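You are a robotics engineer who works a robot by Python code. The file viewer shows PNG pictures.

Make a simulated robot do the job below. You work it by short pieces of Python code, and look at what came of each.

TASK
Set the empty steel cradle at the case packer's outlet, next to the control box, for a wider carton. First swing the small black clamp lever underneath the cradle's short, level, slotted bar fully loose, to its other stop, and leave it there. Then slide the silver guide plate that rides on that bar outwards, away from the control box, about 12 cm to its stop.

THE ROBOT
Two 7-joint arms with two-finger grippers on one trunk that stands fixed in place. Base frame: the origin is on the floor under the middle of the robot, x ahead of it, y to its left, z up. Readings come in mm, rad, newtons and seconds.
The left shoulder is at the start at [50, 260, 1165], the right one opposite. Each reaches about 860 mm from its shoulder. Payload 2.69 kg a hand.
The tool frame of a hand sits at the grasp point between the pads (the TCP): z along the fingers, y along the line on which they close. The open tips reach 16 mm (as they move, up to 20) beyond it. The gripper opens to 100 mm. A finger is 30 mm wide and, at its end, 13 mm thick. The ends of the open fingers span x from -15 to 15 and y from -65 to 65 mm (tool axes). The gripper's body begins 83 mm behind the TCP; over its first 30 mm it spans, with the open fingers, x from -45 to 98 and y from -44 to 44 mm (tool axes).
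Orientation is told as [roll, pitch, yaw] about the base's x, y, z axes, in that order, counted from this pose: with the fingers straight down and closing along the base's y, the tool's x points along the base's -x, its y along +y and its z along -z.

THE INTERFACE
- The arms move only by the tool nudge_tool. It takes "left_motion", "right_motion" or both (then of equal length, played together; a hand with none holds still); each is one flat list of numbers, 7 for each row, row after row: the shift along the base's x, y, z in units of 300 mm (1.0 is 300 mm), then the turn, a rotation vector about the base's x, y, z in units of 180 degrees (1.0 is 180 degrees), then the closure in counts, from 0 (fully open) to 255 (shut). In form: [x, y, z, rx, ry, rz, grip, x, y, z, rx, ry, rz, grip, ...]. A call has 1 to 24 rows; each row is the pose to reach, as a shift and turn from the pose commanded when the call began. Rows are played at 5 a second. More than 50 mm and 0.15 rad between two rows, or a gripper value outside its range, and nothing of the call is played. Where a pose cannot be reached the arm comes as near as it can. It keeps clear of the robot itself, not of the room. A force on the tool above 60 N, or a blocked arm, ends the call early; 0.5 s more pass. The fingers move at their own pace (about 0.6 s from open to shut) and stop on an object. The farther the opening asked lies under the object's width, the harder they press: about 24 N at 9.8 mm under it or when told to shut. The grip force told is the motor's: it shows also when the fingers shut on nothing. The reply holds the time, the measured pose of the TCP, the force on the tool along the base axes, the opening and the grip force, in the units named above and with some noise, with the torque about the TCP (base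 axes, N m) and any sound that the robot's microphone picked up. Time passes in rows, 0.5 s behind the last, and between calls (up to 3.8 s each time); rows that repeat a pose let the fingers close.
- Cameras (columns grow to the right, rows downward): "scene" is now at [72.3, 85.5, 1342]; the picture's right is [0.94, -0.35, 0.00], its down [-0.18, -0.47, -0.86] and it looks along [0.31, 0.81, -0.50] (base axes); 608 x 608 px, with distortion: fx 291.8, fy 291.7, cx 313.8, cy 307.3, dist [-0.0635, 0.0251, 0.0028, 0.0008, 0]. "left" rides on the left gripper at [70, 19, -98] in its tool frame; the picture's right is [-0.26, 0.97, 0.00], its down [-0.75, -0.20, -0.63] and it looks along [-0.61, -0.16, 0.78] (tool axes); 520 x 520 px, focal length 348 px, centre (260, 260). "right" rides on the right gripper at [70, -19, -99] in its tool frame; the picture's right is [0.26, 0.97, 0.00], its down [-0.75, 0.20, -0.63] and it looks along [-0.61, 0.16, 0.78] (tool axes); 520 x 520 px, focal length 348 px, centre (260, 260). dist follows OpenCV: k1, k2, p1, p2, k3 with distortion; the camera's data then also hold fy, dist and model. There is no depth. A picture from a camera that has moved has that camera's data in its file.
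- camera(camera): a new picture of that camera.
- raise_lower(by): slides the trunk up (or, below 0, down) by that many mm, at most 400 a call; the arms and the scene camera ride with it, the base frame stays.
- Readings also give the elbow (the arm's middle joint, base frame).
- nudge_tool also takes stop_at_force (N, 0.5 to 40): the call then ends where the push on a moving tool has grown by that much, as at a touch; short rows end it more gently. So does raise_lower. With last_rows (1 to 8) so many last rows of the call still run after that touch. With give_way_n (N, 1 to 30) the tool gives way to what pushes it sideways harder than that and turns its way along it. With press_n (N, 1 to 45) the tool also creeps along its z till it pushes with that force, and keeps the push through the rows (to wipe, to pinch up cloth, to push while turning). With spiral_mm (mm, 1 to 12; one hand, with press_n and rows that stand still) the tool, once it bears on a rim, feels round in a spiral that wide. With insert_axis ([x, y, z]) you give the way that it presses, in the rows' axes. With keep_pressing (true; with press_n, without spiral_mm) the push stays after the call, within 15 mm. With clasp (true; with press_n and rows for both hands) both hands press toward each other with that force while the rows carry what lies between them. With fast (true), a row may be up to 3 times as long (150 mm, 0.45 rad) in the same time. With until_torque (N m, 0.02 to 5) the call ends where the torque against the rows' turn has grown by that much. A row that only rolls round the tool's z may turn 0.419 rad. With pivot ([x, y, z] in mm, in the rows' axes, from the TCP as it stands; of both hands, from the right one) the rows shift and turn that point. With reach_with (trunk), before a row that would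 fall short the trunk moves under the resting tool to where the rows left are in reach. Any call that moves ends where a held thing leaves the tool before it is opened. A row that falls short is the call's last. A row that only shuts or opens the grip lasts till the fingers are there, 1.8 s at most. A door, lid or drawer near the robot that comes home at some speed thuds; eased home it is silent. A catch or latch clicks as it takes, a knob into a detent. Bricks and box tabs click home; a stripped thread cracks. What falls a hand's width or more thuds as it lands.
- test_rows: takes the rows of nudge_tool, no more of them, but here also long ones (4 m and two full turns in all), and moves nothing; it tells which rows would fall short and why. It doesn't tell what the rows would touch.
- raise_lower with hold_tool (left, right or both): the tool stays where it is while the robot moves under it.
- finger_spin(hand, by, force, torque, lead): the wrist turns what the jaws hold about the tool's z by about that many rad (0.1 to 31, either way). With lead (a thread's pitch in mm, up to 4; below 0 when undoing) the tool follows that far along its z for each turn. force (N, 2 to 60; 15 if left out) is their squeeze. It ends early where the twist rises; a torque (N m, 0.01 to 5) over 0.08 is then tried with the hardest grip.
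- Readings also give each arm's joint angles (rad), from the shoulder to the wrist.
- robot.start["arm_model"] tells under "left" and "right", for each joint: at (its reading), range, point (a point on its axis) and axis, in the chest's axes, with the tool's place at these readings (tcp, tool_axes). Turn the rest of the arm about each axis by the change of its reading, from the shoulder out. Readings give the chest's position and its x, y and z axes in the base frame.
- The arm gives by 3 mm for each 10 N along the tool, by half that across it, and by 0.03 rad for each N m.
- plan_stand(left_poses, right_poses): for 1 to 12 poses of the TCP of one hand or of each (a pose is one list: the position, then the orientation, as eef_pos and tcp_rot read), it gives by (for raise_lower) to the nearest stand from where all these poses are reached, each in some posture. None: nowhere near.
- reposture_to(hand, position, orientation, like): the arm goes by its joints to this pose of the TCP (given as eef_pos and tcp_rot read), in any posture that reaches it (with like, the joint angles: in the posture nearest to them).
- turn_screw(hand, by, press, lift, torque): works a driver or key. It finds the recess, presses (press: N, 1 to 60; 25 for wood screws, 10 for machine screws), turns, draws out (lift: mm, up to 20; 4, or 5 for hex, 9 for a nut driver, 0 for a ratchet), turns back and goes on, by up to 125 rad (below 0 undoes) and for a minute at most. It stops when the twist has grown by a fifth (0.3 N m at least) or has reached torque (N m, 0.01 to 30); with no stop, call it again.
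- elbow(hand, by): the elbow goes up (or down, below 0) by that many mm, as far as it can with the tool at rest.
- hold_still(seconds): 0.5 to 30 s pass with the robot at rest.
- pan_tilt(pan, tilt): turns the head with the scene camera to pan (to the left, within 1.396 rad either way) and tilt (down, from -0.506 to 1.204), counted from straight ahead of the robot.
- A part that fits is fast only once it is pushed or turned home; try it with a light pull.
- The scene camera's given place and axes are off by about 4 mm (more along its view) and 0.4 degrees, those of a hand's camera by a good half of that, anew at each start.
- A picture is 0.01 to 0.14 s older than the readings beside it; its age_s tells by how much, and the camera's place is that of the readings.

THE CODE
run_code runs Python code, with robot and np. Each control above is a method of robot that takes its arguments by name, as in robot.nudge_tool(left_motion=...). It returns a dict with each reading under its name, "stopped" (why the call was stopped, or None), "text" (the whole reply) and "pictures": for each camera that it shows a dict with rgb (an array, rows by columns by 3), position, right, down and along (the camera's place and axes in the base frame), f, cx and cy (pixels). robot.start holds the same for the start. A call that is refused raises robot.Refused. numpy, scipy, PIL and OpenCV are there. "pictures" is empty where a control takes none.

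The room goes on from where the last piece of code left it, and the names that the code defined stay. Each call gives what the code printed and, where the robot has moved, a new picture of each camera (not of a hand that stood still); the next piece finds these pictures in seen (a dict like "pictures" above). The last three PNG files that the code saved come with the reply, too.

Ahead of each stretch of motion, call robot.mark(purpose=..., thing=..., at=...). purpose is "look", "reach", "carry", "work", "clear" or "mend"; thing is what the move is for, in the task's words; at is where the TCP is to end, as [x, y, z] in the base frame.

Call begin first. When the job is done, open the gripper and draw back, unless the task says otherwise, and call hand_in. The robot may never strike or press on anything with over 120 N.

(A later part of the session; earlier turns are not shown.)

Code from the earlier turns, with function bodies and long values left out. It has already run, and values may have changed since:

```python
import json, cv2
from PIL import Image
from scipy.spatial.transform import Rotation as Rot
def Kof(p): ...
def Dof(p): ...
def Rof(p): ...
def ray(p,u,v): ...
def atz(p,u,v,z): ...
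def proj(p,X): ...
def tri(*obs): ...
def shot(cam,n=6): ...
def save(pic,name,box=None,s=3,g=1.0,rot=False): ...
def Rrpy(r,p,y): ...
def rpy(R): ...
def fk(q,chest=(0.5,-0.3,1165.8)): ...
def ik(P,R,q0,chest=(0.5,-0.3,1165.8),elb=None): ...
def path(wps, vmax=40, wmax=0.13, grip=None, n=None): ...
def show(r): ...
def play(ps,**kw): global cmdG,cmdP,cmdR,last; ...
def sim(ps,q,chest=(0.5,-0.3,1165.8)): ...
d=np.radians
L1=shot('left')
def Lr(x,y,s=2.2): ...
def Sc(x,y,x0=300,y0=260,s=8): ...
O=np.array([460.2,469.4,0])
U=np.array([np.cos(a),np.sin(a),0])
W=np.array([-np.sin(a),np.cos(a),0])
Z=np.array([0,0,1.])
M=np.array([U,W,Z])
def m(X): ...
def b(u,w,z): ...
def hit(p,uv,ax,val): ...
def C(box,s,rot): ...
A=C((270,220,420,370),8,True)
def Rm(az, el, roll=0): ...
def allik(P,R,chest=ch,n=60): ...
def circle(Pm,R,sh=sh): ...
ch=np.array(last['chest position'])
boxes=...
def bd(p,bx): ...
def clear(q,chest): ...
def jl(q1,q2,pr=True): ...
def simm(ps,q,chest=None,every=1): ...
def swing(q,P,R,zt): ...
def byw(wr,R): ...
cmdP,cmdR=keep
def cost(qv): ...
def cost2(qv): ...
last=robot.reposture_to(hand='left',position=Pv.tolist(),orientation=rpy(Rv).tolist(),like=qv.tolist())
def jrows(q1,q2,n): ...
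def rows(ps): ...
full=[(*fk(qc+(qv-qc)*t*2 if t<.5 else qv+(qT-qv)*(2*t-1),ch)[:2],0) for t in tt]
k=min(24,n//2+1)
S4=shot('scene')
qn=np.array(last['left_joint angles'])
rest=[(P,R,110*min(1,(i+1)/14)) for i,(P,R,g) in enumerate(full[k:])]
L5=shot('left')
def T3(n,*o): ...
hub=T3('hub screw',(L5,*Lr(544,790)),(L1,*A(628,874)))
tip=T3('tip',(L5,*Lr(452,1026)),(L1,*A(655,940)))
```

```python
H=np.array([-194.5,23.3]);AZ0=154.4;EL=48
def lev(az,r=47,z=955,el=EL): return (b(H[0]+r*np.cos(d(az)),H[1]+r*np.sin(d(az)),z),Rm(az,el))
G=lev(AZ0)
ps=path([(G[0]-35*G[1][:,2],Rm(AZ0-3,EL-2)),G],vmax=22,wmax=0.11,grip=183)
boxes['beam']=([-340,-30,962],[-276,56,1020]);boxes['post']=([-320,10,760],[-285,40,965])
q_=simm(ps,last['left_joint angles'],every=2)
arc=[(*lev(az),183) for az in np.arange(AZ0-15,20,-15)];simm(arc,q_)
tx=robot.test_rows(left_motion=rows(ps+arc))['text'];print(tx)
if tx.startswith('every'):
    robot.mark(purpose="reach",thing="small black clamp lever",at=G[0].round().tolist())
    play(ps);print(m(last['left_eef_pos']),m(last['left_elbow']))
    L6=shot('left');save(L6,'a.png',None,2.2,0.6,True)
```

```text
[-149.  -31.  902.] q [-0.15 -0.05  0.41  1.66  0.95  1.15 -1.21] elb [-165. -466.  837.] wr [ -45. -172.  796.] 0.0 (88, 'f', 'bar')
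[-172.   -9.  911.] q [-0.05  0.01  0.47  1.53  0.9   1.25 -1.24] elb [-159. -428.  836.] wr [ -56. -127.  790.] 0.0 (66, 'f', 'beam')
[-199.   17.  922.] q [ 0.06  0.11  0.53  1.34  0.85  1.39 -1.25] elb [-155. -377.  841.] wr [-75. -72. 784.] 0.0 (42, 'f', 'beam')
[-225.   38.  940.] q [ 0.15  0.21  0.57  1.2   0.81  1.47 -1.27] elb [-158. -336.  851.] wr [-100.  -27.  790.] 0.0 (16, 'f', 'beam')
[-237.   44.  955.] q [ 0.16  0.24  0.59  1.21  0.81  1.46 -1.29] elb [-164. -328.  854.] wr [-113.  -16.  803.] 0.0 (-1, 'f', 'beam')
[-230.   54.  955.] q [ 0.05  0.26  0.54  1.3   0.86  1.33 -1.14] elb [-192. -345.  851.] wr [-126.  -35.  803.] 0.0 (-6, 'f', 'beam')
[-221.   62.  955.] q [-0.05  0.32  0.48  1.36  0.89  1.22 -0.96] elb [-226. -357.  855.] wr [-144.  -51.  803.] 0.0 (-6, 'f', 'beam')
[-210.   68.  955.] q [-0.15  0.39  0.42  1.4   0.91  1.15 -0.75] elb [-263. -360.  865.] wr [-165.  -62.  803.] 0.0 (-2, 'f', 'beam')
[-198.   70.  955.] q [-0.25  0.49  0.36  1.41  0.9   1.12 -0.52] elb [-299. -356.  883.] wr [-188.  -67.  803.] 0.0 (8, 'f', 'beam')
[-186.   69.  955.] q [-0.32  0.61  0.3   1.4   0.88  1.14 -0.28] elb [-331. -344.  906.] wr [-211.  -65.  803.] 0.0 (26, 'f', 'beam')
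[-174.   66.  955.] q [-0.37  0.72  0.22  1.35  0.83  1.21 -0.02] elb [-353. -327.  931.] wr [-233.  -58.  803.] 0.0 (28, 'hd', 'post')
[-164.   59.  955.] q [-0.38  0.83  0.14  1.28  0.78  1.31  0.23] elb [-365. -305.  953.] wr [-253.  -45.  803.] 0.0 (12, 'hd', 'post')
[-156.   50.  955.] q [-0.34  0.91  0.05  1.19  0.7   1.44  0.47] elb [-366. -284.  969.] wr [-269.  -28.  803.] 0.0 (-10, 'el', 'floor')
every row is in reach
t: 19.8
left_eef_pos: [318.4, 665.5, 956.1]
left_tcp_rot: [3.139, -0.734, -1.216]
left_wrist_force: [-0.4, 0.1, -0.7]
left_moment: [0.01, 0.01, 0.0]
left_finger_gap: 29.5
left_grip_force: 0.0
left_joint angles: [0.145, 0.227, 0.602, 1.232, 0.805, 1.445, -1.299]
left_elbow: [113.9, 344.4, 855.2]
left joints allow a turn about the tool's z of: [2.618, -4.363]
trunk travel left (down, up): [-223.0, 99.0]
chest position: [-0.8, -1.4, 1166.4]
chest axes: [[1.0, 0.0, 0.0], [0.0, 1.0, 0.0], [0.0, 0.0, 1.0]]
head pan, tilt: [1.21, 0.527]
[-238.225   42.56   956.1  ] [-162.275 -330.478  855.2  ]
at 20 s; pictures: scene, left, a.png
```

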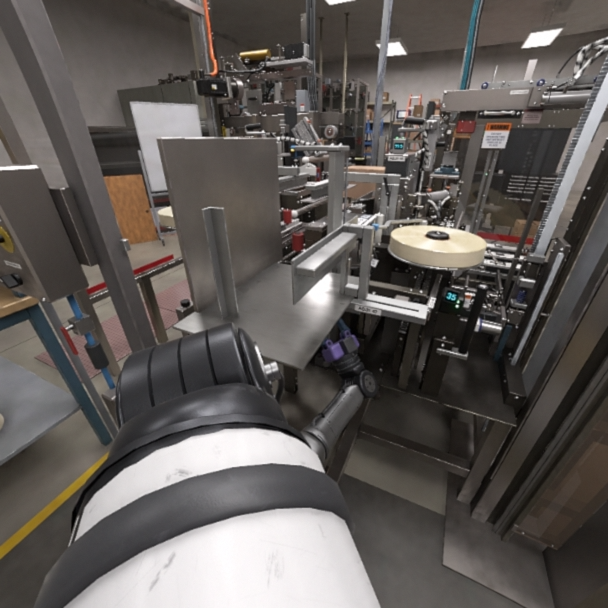

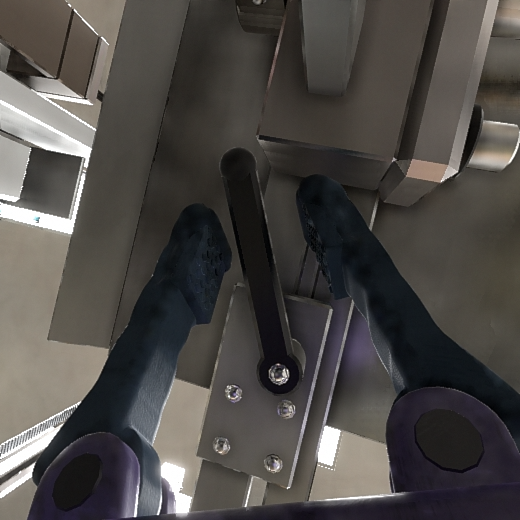

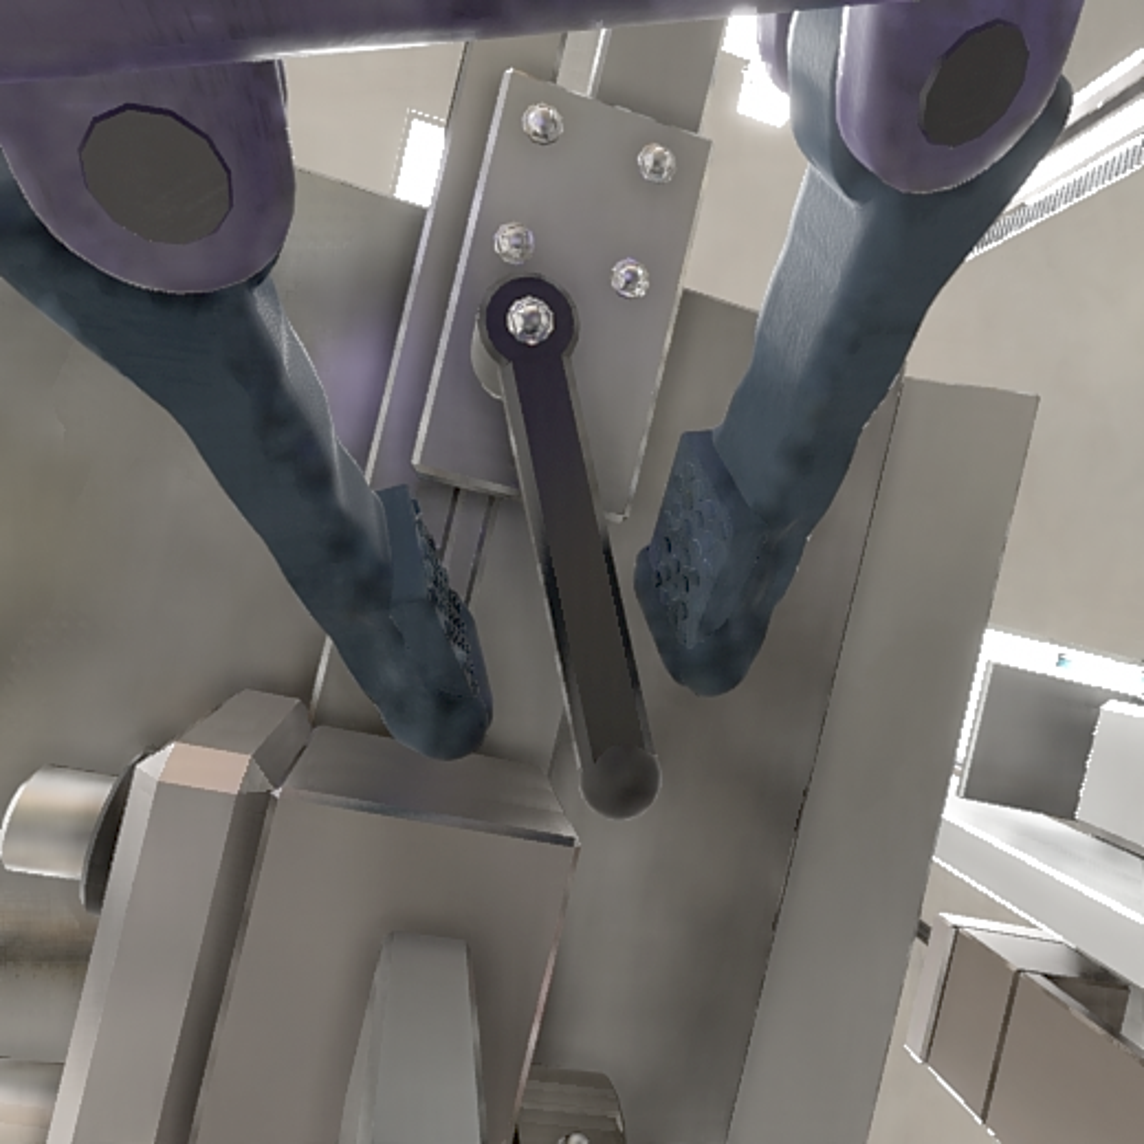

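```python
hub=T3('hub screw',(L5,*Lr(544,790)),(L1,*A(628,874)),(L6,*Lr(530,321)))
tip=T3('tip',(L5,*Lr(452,1026)),(L1,*A(655,940)),(L6,*Lr(620,779)))
print('lever az',np.degrees(np.arctan2(*(tip-hub)[[1,0]])))
Rn=Rrpy(*last['left_tcp_rot']);Pn=np.array(last['left_eef_pos'])
print('in tool',Rn.T@(b(*hub)-Pn),Rn.T@(b(*tip)-Pn))
print('width',np.linalg.norm(hit(L6,Lr(543,590),2,957)-hit(L6,Lr(616,574),2,957)))
print('finger tips px',[(519.5-proj(L6,Pn+Rn@[0,y,18])[0])*2.2 for y in(15,0,-15)])
H=hub[:2]
def lev2(az,r=47.5,z=956):
    f=np.clip((AZ0-az)/90,0,1);zt=Rm(AZ0-14*f,48+7*f)[:,2]
    h=M.T@np.array([np.cos(d(az)),np.sin(d(az)),-0.18]);y=np.cross(zt,h);y/=np.linalg.norm(y)
    return b(H[0]+r*np.cos(d(az)),H[1]+r*np.sin(d(az)),z),np.column_stack([np.cross(y,zt),y,zt])
print(Rot.from_matrix(lev2(AZ0)[1]@cmdR.T).magnitude())
arc=[(*lev2(az),215) for az in np.arange(AZ0-15,-30,-15)];simm(arc,last['left_joint angles'])
print(robot.test_rows(left_motion=rows(arc))['text'])
```

```text
hub screw [-195.4   23.8  959.3] [0.8, 0.5, 0.7]
tip [-262.8   55.7  952.8] [0.5, 0.4, 0.8]
lever az 154.6849305756866
in tool [-36.764  -1.738 -28.907] [22.897 -1.158 16.167]
width 12.253978945632314
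finger tips px [array([496.541, 683.944]), array([579.151, 665.032]), array([658.889, 646.778])]
1.6610537348845938e-16
[-232.   55.  956.] q [ 0.16  0.28  0.54  1.17  0.84  1.47 -1.02] elb [-172. -318.  859.] wr [-113.   -8.  801.] 0.0 (0, 'f', 'beam')
[-222.   63.  956.] q [ 0.16  0.32  0.48  1.13  0.86  1.5  -0.77] elb [-178. -309.  863.] wr [-109.   -3.  798.] 0.0 (3, 'f', 'post')
[-211.   69.  956.] q [ 0.17  0.35  0.43  1.1   0.88  1.51 -0.54] elb [-182. -303.  866.] wr [-104.   -0.  796.] 0.0 (11, 'f', 'post')
[-199.   71.  956.] q [ 0.17  0.37  0.38  1.09  0.89  1.53 -0.32] elb [-186. -299.  868.] wr [-97.   0. 793.] 0.0 (13, 'f', 'bar')
[-187.   71.  956.] q [ 0.16  0.38  0.33  1.08  0.9   1.55 -0.12] elb [-189. -297.  869.] wr [-90.  -3. 791.] 0.0 (6, 'f', 'bar')
[-175.   67.  956.] q [0.15 0.39 0.28 1.1  0.91 1.56 0.06] elb [-194. -298.  869.] wr [-84.  -8. 788.] 0.0 (4, 'f', 'bar')
[-165.   60.  956.] q [0.14 0.39 0.24 1.12 0.93 1.58 0.24] elb [-195. -301.  869.] wr [-74. -15. 788.] 0.0 (3, 'f', 'bar')
[-156.   51.  956.] q [0.12 0.39 0.2  1.16 0.95 1.6  0.42] elb [-199. -305.  867.] wr [-66. -24. 788.] 0.0 (3, 'f', 'bar')
[-151.   40.  956.] q [0.09 0.4  0.17 1.2  0.98 1.62 0.61] elb [-205. -310.  866.] wr [-60. -35. 788.] 0.0 (5, 'f', 'bar')
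[-148.   27.  956.] q [0.06 0.41 0.13 1.25 1.01 1.65 0.83] elb [-215. -316.  866.] wr [-58. -47. 788.] 0.0 (15, 'f', 'bar')
[-149.   15.  956.] q [0.02 0.42 0.1  1.3  1.04 1.67 1.09] elb [-227. -321.  866.] wr [-58. -60. 788.] 0.0 (25, 'f', 'floor')
[-153.    3.  956.] q [-0.03  0.45  0.07  1.35  1.08  1.71  1.39] elb [-241. -325.  869.] wr [-62. -72. 788.] 0.0 (34, 'f', 'floor')
every row is in reach
at 20 s; pictures: scene
```

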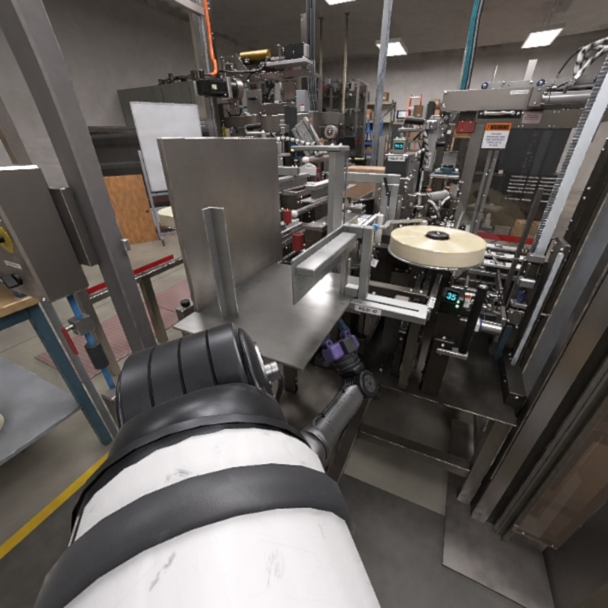

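```python
robot.mark(purpose="work",thing="small black clamp lever",at=lev2(64)[0].round().tolist())
azs=AZ0-np.cumsum([0.5,1.5]+[2]*10)
play([(*lev2(az),215) for az in azs],stop_at_force=16)
def state():
    global Lc
    P=m(last['left_eef_pos']);az=np.degrees(np.arctan2(P[1]-H[1],P[0]-H[0]));F=M@np.array(last['left_wrist_force'])
    print('tcp',P.round(1),'az',round(az,1),'F',F.round(1),'Ft',round(F@[-np.sin(d(az)),np.cos(d(az)),0],1),'elb',m(last['left_elbow']).round())
    Lc=shot('left');save(Lc,'a.png',None,2.2,0.6,True);return az
azn=state()
```

```text
t: 22.0
left_eef_pos: [321.8, 667.7, 957.8]
left_tcp_rot: [-2.969, -0.698, -1.497]
left_wrist_force: [-7.0, -4.6, 1.5]
left_moment: [0.03, 0.01, 0.12]
left_finger_gap: 17.1
left_grip_force: 4.0
left_joint angles: [0.14, 0.26, 0.567, 1.206, 0.826, 1.468, -1.087]
left_elbow: [112.2, 355.5, 854.0]
left joints allow a turn about the tool's z of: [2.793, -4.189]
trunk travel left (down, up): [-223.0, 99.0]
chest position: [-0.5, 0.1, 1164.7]
chest axes: [[1.0, 0.0, 0.001], [0.0, 1.0, 0.0006], [-0.001, -0.0006, 1.0]]
head pan, tilt: [1.21, 0.527]
stopped in row 8 (left hand): the force on the tool changed by as much as was asked; the commanded pose now lies on the row's line, as far along as the tool got
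tcp [-237.3   46.5  957.8] az 151.6 F [-1.8 -8.2  1.5] Ft 8.1 elb [-171. -324.  854.]
at 22 s; pictures: scene, left, a.png
```

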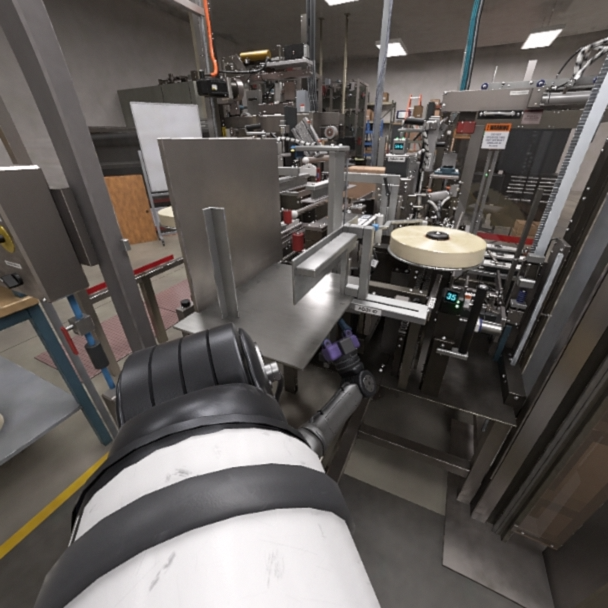

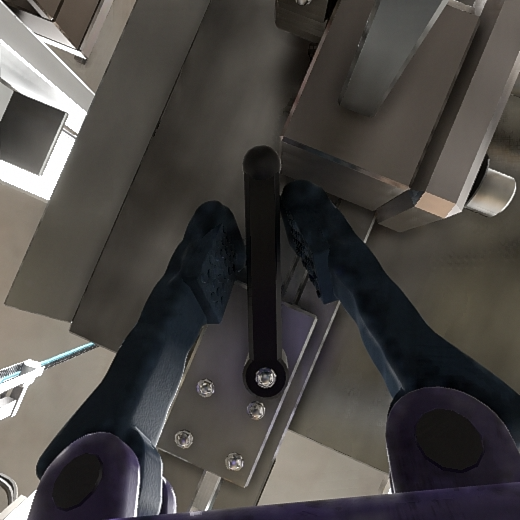

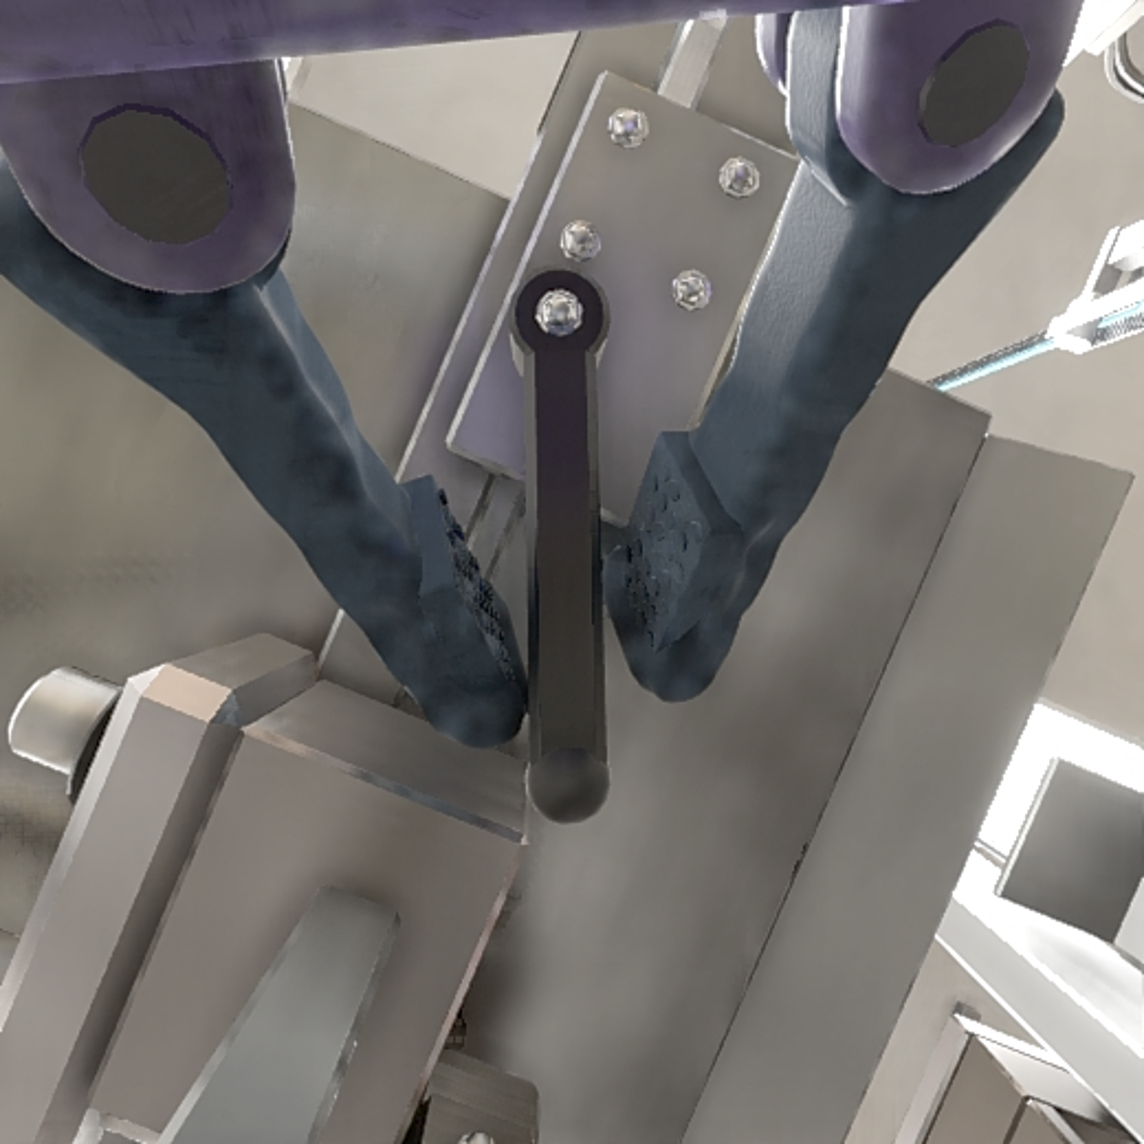

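```python
def ang(p,hubpx,tippx,s1,s3):
    h=hit(p,Lr(*hubpx),2,959.3);t=hit(p,Lr(*tippx),2,952.8);a1=hit(p,Lr(*s1),2,992);a3=hit(p,Lr(*s3),2,992)
    print(h,t,'lever',np.degrees(np.arctan2(*(t-h)[[1,0]])).round(1),'block',np.degrees(np.arctan2(*(a1-a3)[[1,0]])).round(1))
ang(L6,(530,321),(620,779),(543,122),(513,242));ang(Lc,(559,312),(568,784),(628,127),(580,240))
def lev3(az,r=46.5,z=955.5):
    f=np.clip((az-AZ0)/90,0,1.5);zt=Rm(AZ0+14*f,48+3*f)[:,2]
    h=M.T@np.array([np.cos(d(az)),np.sin(d(az)),-0.18]);y=np.cross(zt,h);y/=np.linalg.norm(y)
    return b(H[0]+r*np.cos(d(az)),H[1]+r*np.sin(d(az)),z),np.column_stack([np.cross(y,zt),y,zt])
arc=[(*lev3(az),215) for az in np.arange(AZ0,340,15)];simm(arc,last['left_joint angles'])
print(robot.test_rows(left_motion=rows(arc))['text'])
for az in azs[5:9]: print(az,m(lev2(az)[0]),Rot.from_matrix(lev2(az)[1]@cmdR.T).as_rotvec())
```

```text
[-196.1   23.9  959.3] [-263.4   55.2  952.8] lever 155.1 block -0.2
[-195.5   23.8  959.3] [-262.9   55.3  952.8] lever 155.0 block -0.9
[-237.   44.  956.] q [ 0.16  0.23  0.61  1.21  0.8   1.45 -1.29] elb [-161. -328.  854.] wr [-114.  -15.  803.] 0.0 (-2, 'f', 'beam')
[-241.   32.  956.] q [ 0.17  0.19  0.66  1.23  0.74  1.45 -1.54] elb [-152. -336.  851.] wr [-116.  -21.  802.] 0.0 (5, 'f', 'beam')
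[-242.   20.  956.] q [ 0.17  0.15  0.71  1.25  0.68  1.45 -1.78] elb [-141. -344.  849.] wr [-116.  -28.  801.] 0.0 (17, 'f', 'beam')
[-239.    8.  956.] q [ 0.19  0.1   0.76  1.28  0.62  1.46 -2.01] elb [-128. -351.  848.] wr [-113.  -34.  800.] 0.0 (19, 'f', 'post')
[-234.   -2.  956.] q [ 0.21  0.06  0.8   1.29  0.56  1.47 -2.21] elb [-114. -356.  848.] wr [-107.  -39.  798.] 0.0 (11, 'f', 'post')
[-226.  -11.  956.] q [ 0.24  0.02  0.84  1.3   0.5   1.49 -2.41] elb [ -99. -359.  849.] wr [-99. -43. 797.] 0.0 (11, 'f', 'post')
[-216.  -18.  956.] q [ 0.27 -0.02  0.88  1.29  0.44  1.51 -2.59] elb [ -84. -360.  851.] wr [-89. -44. 796.] 0.0 (11, 'f', 'floor')
[-204.  -22.  956.] q [ 0.31 -0.04  0.91  1.27  0.38  1.54 -2.77] elb [ -69. -357.  856.] wr [-78. -42. 795.] 0.0 (11, 'f', 'floor')
[-192.  -23.  956.] q [ 0.36 -0.06  0.95  1.24  0.32  1.58 -2.95] elb [ -55. -351.  861.] wr [-67. -38. 794.] 0.0 (13, 'f', 'bar')
[-180.  -20.  956.] q [ 0.54 -0.13  1.22  1.19  0.06  1.6  -3.  ] elb [  -6. -332.  887.] wr [-56. -30. 793.] 0.0 (5, 'f', 'bar')
[-169.  -15.  956.] q [ 0.8  -0.16  1.63  1.16 -0.32  1.66 -3.  ] elb [  43. -297.  937.] wr [-45. -25. 793.] 0.0 (5, 'f', 'bar')
[-160.   -6.  956.] q [ 1.13 -0.03  2.21  1.11 -0.82  1.87 -3.  ] elb [  58. -229. 1014.] wr [-36. -16. 793.] 0.0 (10, 'f', 'bar')
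[-154.    4.  956.] q [ 1.32  0.1   2.57  1.2  -1.12  2.01 -3.  ] elb [  45. -189. 1067.] wr [-37. -30. 801.] 35.3 (9, 'f', 'bar')
left hand would fall short: row 13 (row 13: joint 6, 7 at its end (1 is at the shoulder); short by 8.0 mm and 0.209 rad; another posture of the arm reaches the last pose; with reach_with the robot looks for a place from which the rows are in reach)
144.4 [-234.069   51.495  956.   ] [-0.011  0.019  0.015]
142.4 [-233.081   52.826  956.   ] [-0.001 -0.    -0.015]
140.4 [-232.046   54.122  956.   ] [ 0.008 -0.02  -0.045]
138.4 [-230.967   55.38   956.   ] [ 0.018 -0.039 -0.075]
at 22 s; pictures: scene
```

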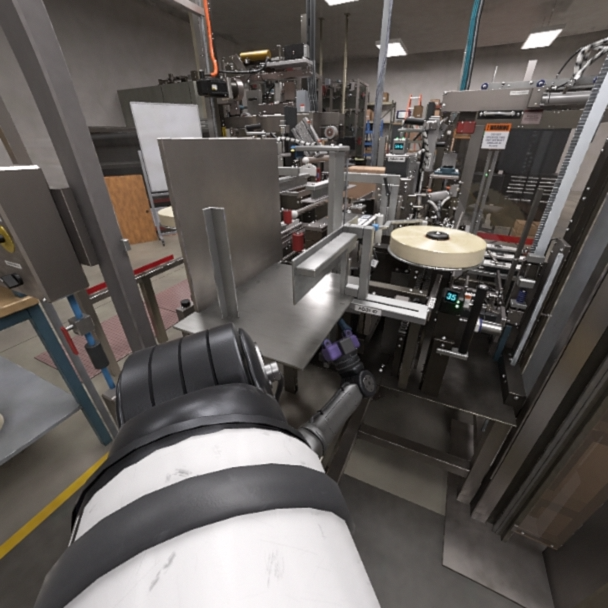

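```python
cmdP=np.array(last['left_eef_pos'])-np.array(last['left_wrist_force'])/3.5
robot.mark(purpose="work",thing="small black clamp lever",at=lev3(245)[0].round().tolist())
ps=[(lev3(152)[0],lev2(149)[1],215)]+[(*lev3(az),215) for az in [156,159]+list(range(161,182,2))]
play(ps,stop_at_force=20);azn=state()
```

```text
t: 23.9
left_eef_pos: [322.1, 664.3, 954.3]
left_tcp_rot: [2.992, -0.717, -1.0]
left_wrist_force: [5.2, 3.9, -2.2]
left_moment: [-0.08, -0.03, -0.09]
left_finger_gap: 17.1
left_grip_force: 3.7
left_joint angles: [0.164, 0.202, 0.637, 1.227, 0.756, 1.428, -1.435]
left_elbow: [117.8, 339.3, 856.3]
left joints allow a turn about the tool's z of: [2.443, -4.538]
trunk travel left (down, up): [-223.0, 99.0]
chest position: [0.7, -0.6, 1165.1]
chest axes: [[1.0, 0.0, -0.0009], [0.0, 1.0, -0.0006], [0.0009, 0.0006, 1.0]]
head pan, tilt: [1.21, 0.529]
stopped in row 7 (left hand): the force on the tool changed by as much as was asked; the commanded pose now lies on the row's line, as far along as the tool got
tcp [-234.7   44.3  954.3] az 152.5 F [ 1.   6.4 -2.2] Ft -6.2 elb [-156. -331.  856.]
at 24 s; pictures: scene, left, a.png
```

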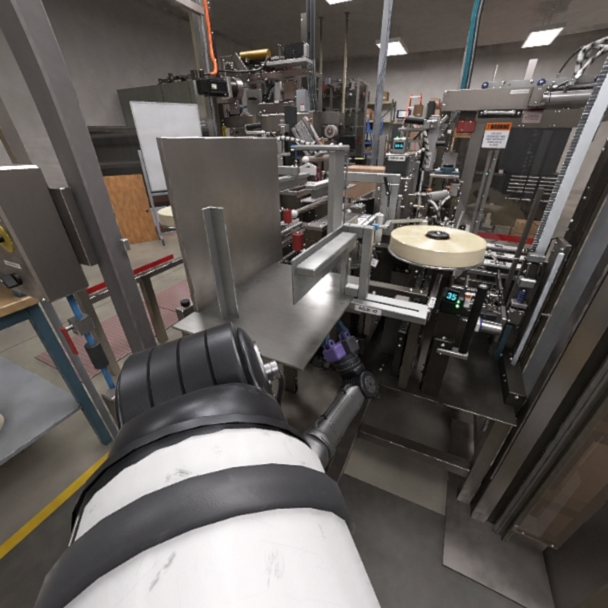

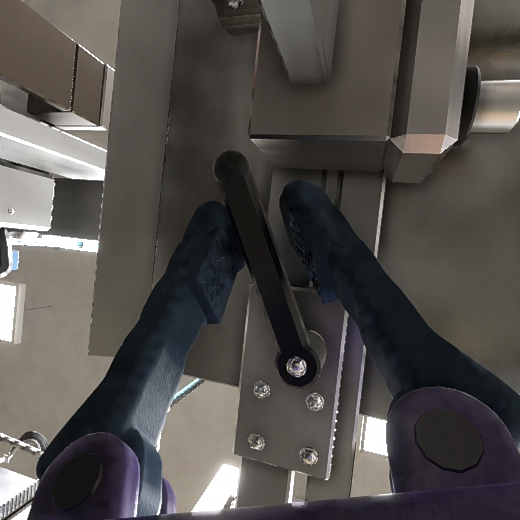

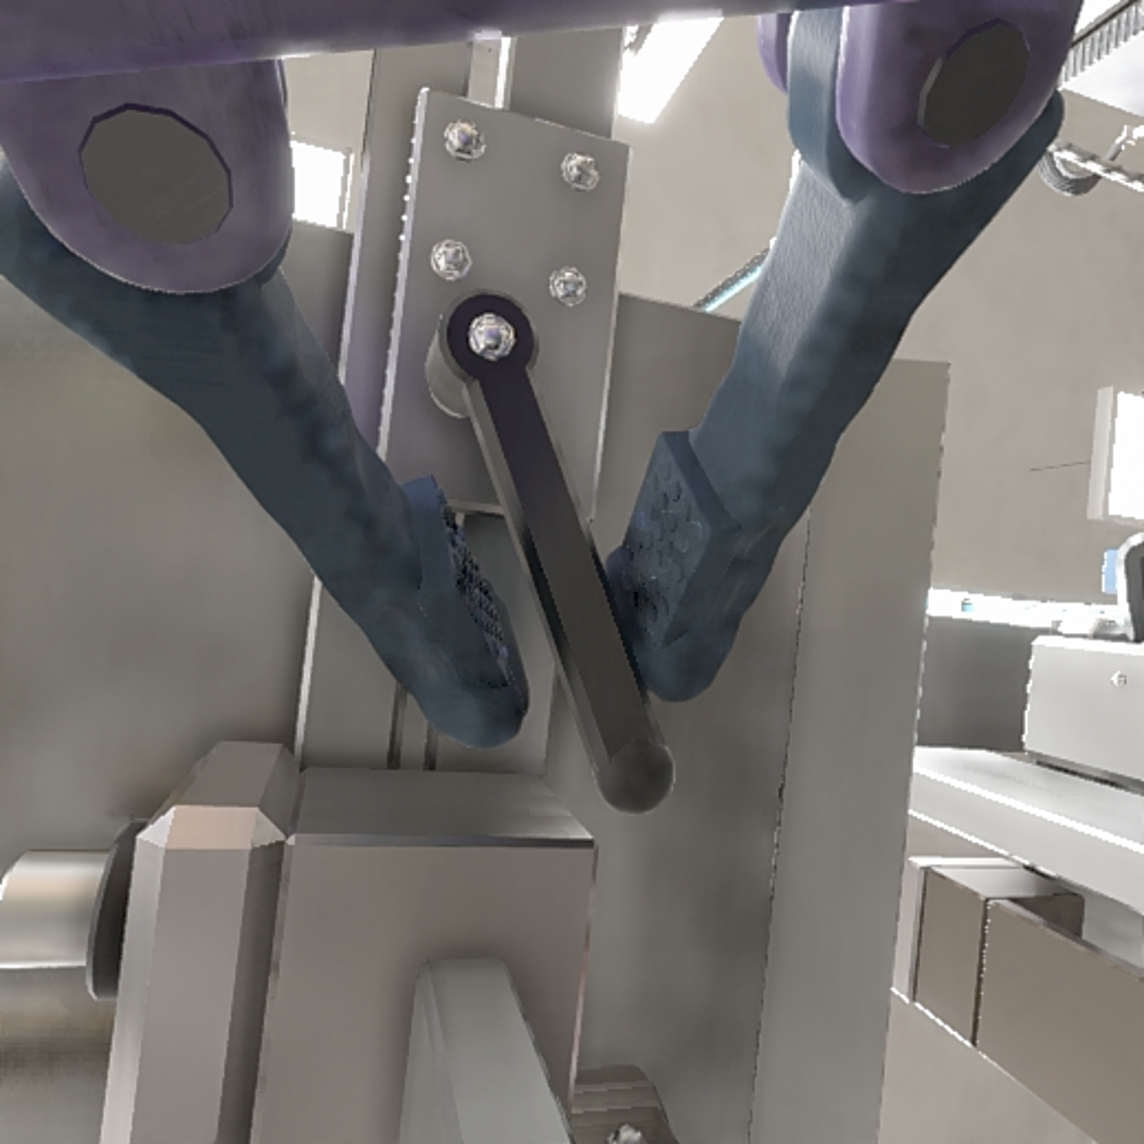

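```python
L8=Lc
ang(L8,(492,336),(636,773),(464,139),(450,259))
def ortho(p,z,u0=-285,u1=-125,w0=-10,w1=90,s=7):
    uu,ww=np.meshgrid(np.arange(u0,u1,1/s),np.arange(w0,w1,1/s));X=O+uu[...,None]*U+ww[...,None]*W+(z(uu,ww) if callable(z) else z*np.ones_like(uu))[...,None]*Z
    c=(X-p['position'])@Rof(p).T;px=(c[...,:2]/c[...,2:]*p['f']+[p['cx'],p['cy']]).astype(np.float32)
    return cv2.remap(p['rgb'],px[...,0],px[...,1],cv2.INTER_CUBIC)
zl=lambda u,w:961-8.5*np.hypot(u-H[0],w-H[1])/75
o6=ortho(L6,zl);o8=ortho(L8,zl)
g=lambda im:(255*(im.mean(2)/255)**0.55).astype(np.uint8)
Image.fromarray(np.dstack([g(o6),g(o8),g(o8)])).save('a.png')
print(last['text'])
```

```text
[-194.5   25.6  959.3] [-262.    56.8  952.8] lever 155.2 block -0.7
t: 23.9
left_eef_pos: [322.1, 664.3, 954.3]
left_tcp_rot: [2.992, -0.717, -1.0]
left_wrist_force: [5.2, 3.9, -2.2]
left_moment: [-0.08, -0.03, -0.09]
left_finger_gap: 17.1
left_grip_force: 3.7
left_joint angles: [0.164, 0.202, 0.637, 1.227, 0.756, 1.428, -1.435]
left_elbow: [117.8, 339.3, 856.3]
right_eef_pos: [378.1, 2.6, 1345.2]
right_tcp_rot: [0.001, 0.0, 0.003]
right_wrist_force: [1.0, -0.1, 0.0]
right_moment: [0.01, 0.0, -0.05]
right_finger_gap: 100.0
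right_grip_force: 0.0
right_joint angles: [2.365, 0.077, -1.449, 1.138, 2.278, -2.011, 1.276]
right_elbow: [277.8, -265.7, 1404.3]
left joints allow a turn about the tool's z of: [2.443, -4.538]
trunk travel left (down, up): [-223.0, 99.0]
chest position: [0.7, -0.6, 1165.1]
chest axes: [[1.0, 0.0, -0.0009], [0.0, 1.0, -0.0006], [0.0009, 0.0006, 1.0]]
head pan, tilt: [1.21, 0.529]
stopped in row 7 (left hand): the force on the tool changed by as much as was asked; the commanded pose now lies on the row's line, as far along as the tool got
at 24 s; pictures: a.png
```

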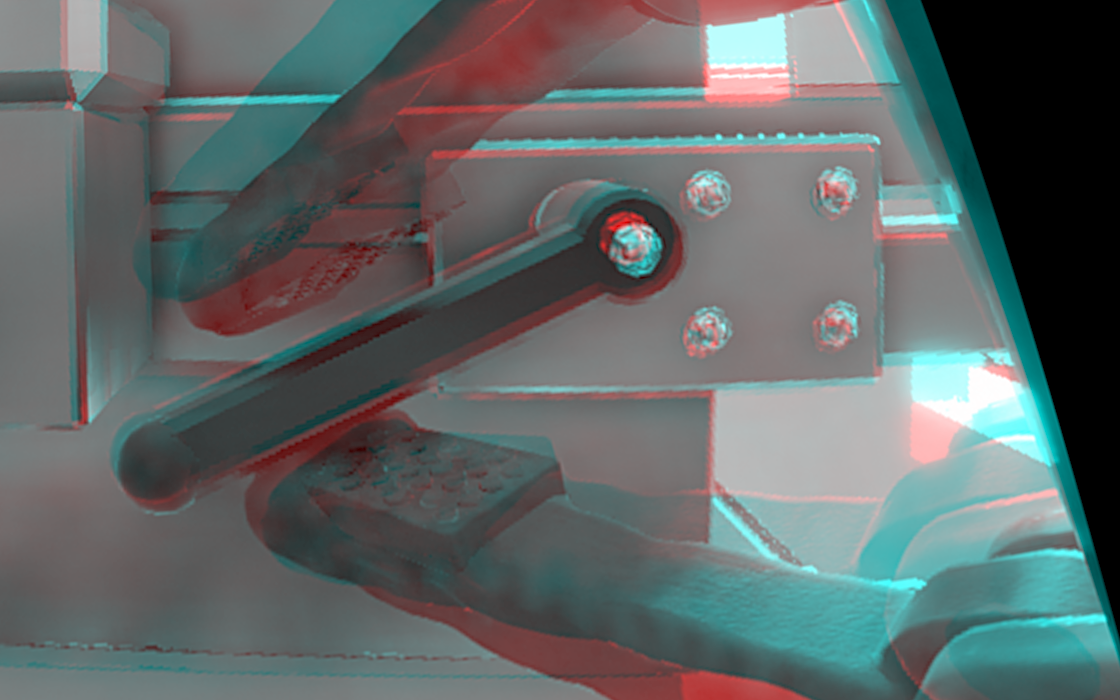

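```python
cmdP=np.array(last['left_eef_pos'])-np.array(last['left_wrist_force'])/3.0
print(m(cmdP))
robot.mark(purpose="work",thing="small black clamp lever",at=lev2(64,55)[0].round().tolist())
ps=[(lev2(154.5,49,955)[0],lev3(159)[1],215),(lev2(153,53,954.5)[0],lev2(154)[1],215)]
ps+=[(lev2(az,55,954)[0],lev2(az+min(6,(154-az)*0.5))[1],215) for az in np.arange(150,115,-2.)]
play(ps,stop_at_force=34);azn=state()
```

```text
[-235.074   42.128  955.033]
t: 28.4
left_eef_pos: [350.8, 674.7, 953.4]
left_tcp_rot: [-2.754, -0.587, -1.935]
left_wrist_force: [-1.4, 0.6, 1.2]
left_moment: [0.02, -0.04, -0.01]
left_finger_gap: 16.2
left_grip_force: 0.5
left_joint angles: [0.194, 0.319, 0.496, 1.084, 0.836, 1.496, -0.71]
left_elbow: [125.7, 371.1, 863.9]
left joints allow a turn about the tool's z of: [3.142, -3.84]
trunk travel left (down, up): [-223.0, 99.0]
chest position: [0.0, -1.1, 1165.2]
chest axes: [[1.0, 0.0, 0.0002], [0.0, 1.0, 0.0], [-0.0002, 0.0, 1.0]]
head pan, tilt: [1.21, 0.527]
tcp [-221.3   71.7  953.4] az 118.4 F [-1.4 -0.5  1.2] Ft 1.5 elb [-172. -303.  864.]
at 28 s; pictures: scene, left, a.png
```

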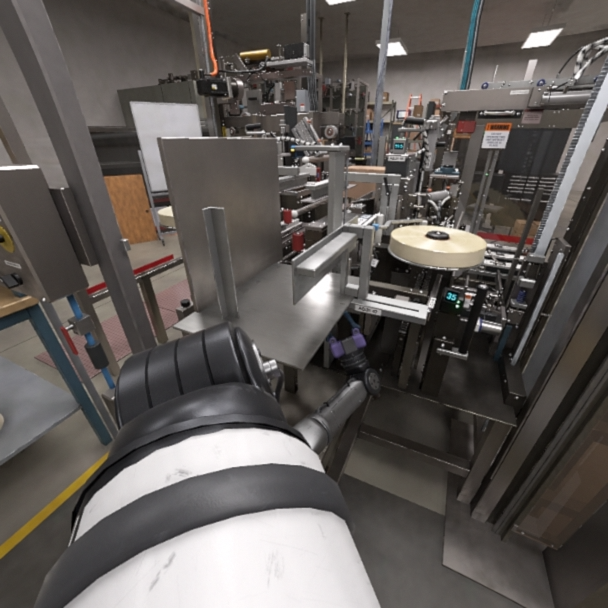

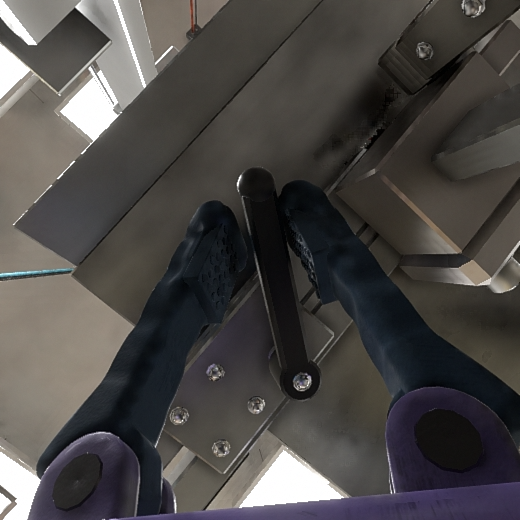

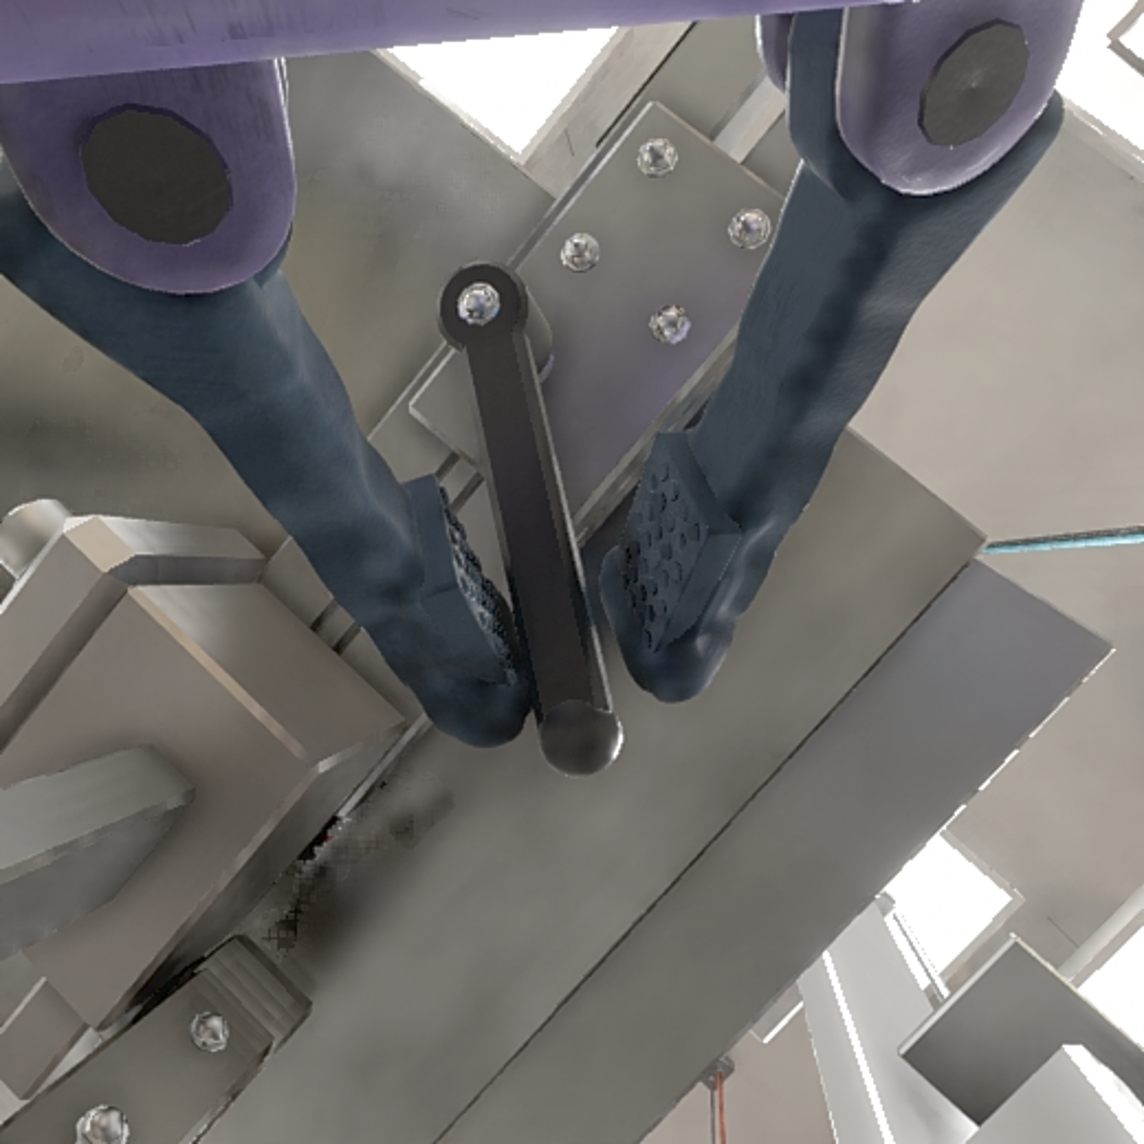

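```python
ang(Lc,(478,302),(581,736),(657,157),(579,252))
azs=116-np.cumsum([2,3]+[4.5]*22)
ps=[(lev2(az,54,954.5)[0],lev2(az+4)[1],215) for az in azs]
play(ps,stop_at_force=7);azn=state()
```

```text
[-194.6   23.7  959.3] [-235.8   86.   952.8] lever 123.5 block -0.7
t: 32.2
left_eef_pos: [386.9, 632.9, 954.8]
left_tcp_rot: [-2.54, -0.126, -2.846]
left_wrist_force: [2.4, 0.2, -0.4]
left_moment: [-0.03, 0.04, 0.09]
left_finger_gap: 17.2
left_grip_force: 4.9
left_joint angles: [0.164, 0.379, 0.271, 1.094, 0.902, 1.564, 0.131]
left_elbow: [116.6, 387.9, 867.4]
left joints allow a turn about the tool's z of: [4.014, -2.967]
trunk travel left (down, up): [-223.0, 99.0]
chest position: [0.3, -1.2, 1165.4]
chest axes: [[1.0, 0.0, -0.0001], [0.0, 1.0, 0.0001], [0.0001, -0.0001, 1.0]]
head pan, tilt: [1.21, 0.529]
stopped in row 16 (left hand): the force on the tool changed by as much as was asked; the commanded pose now lies on the row's line, as far along as the tool got
tcp [-166.3   66.7  954.8] az 55.8 F [ 1.6  1.8 -0.4] Ft -0.3 elb [-191. -297.  867.]
at 32 s; pictures: scene, left, a.png
```

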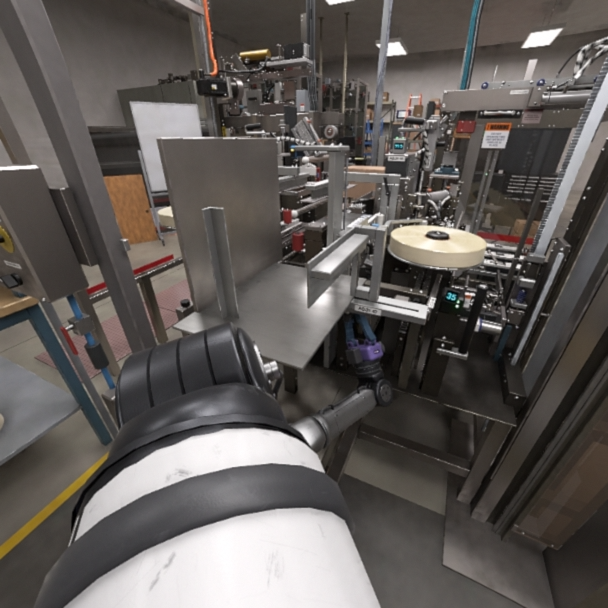

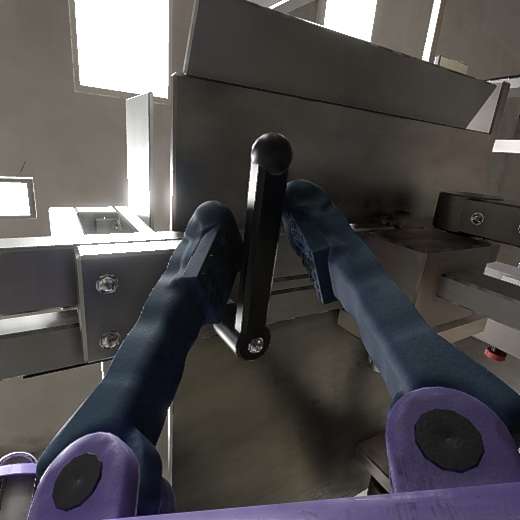

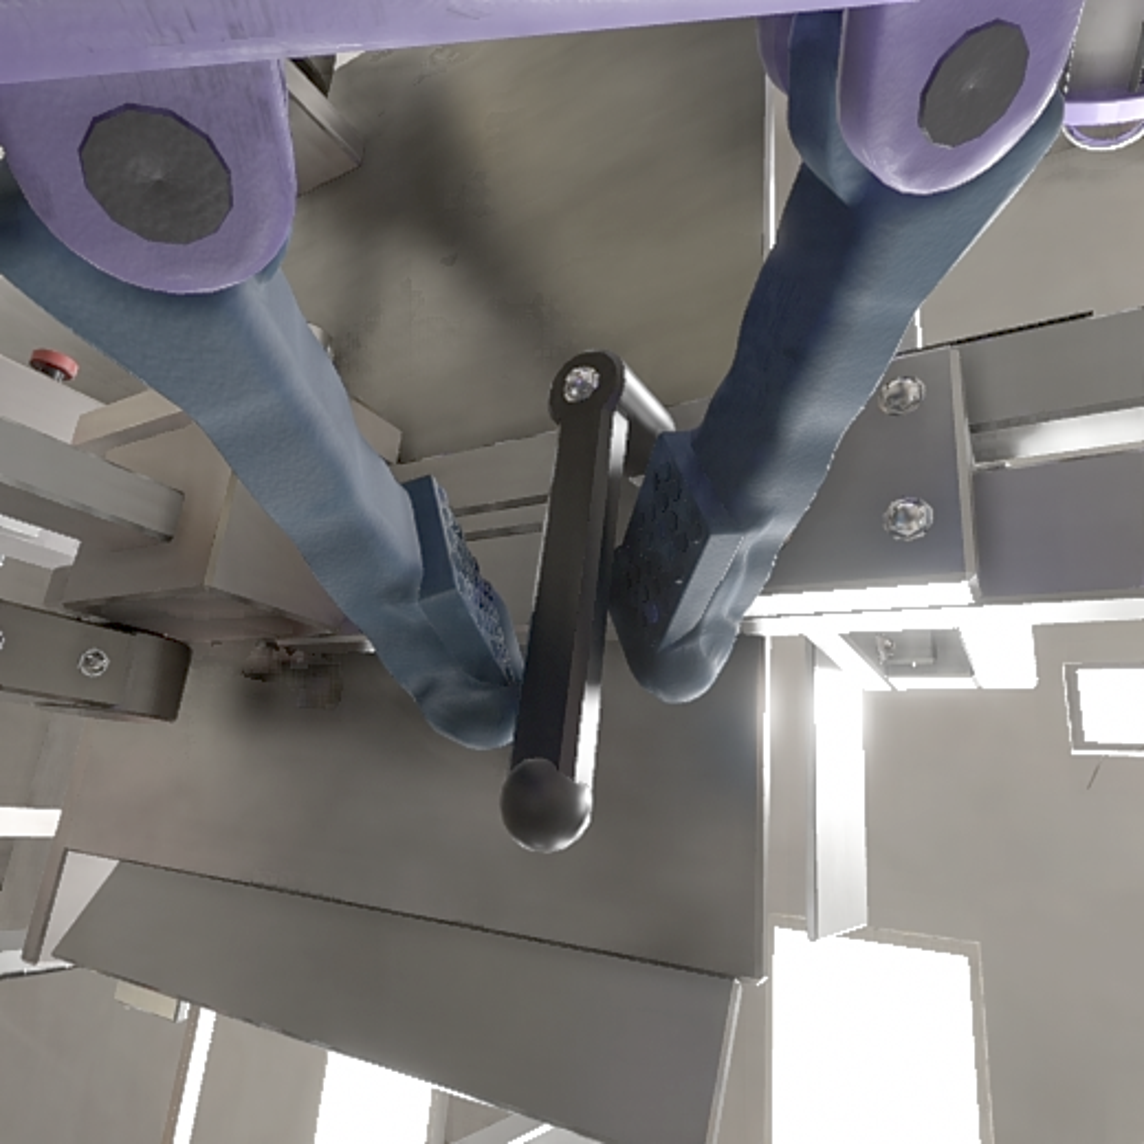

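```python
L10=Lc
h=hit(L10,Lr(581,384),2,959.3);t=hit(L10,Lr(546,804),2,952.8);print(h,t,np.linalg.norm((t-h)[:2]),np.degrees(np.arctan2(*(t-h)[[1,0]])))
print('screws',hit(L10,Lr(901,394),2,992),hit(L10,Lr(908,518),2,992))
S10=shot('scene');save(S10,'b.png',(270,200,450,390),6,0.8)
for az in range(50,66,2): print(az,Rot.from_matrix(lev2(az)[1]@cmdR.T).magnitude())
print(azs[14:16])
```

```text
[-171.6   23.6  959.3] [-165.2   98.1  952.8] 74.77439401292396 85.09000112773637
screws [-121.5   18.1  992. ] [-121.    43.2  992. ]
50 0.12531964405551607
52 0.09704630531381739
54 0.06880268624299486
56 0.0405812139258164
58 0.012508928753530147
60 0.016342622385538602
62 0.04458532852577955
64 0.07302542155374715
[52.5 48. ]
at 32 s; pictures: b.png
```

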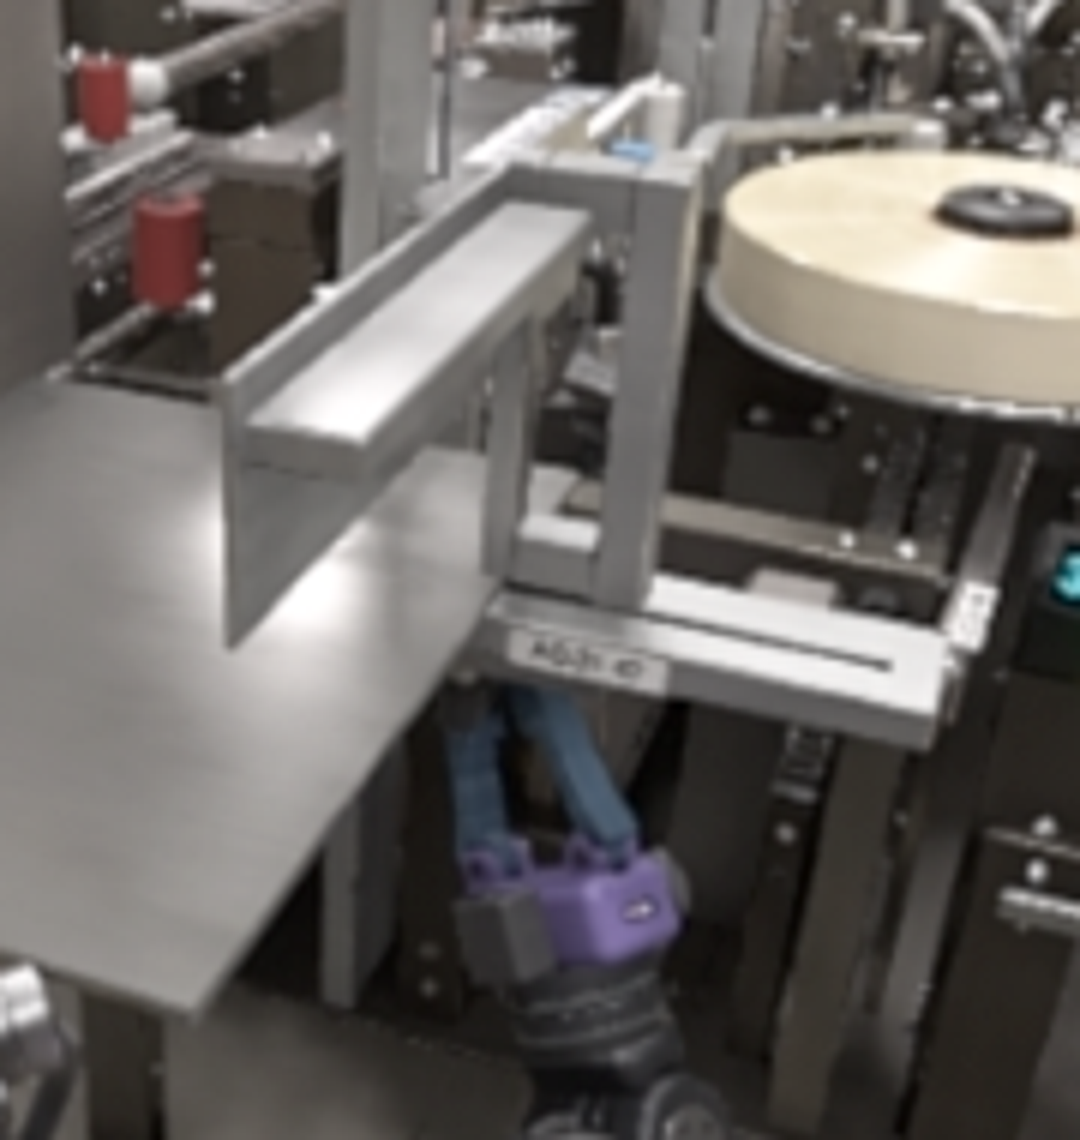

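```python
robot.mark(purpose="work",thing="small black clamp lever",at=cmdP.round().tolist())
play([(cmdP,cmdR,236)]*3);azn=state()
```

```text
t: 33.1
left_eef_pos: [386.7, 633.0, 955.1]
left_tcp_rot: [-2.539, -0.137, -2.833]
left_wrist_force: [0.5, -0.3, 0.5]
left_mean force: [-0.09, -0.53, 0.7]
left_moment: [-0.12, 0.26, 0.46]
left_finger_gap: 16.6
left_grip_force: 22.2
left_joint angles: [0.166, 0.377, 0.274, 1.094, 0.901, 1.562, 0.115]
left_elbow: [118.0, 383.8, 869.3]
left joints allow a turn about the tool's z of: [4.014, -2.967]
trunk travel left (down, up): [-223.0, 99.0]
chest position: [0.1, -1.2, 1165.5]
chest axes: [[1.0, 0.0, 0.0001], [0.0, 1.0, 0.0001], [-0.0001, -0.0001, 1.0]]
head pan, tilt: [1.21, 0.527]
tcp [-166.5   66.6  955.1] az 55.9 F [0.6 0.1 0.5] Ft -0.4 elb [-187. -299.  869.]
at 33 s; pictures: scene, a.png
```

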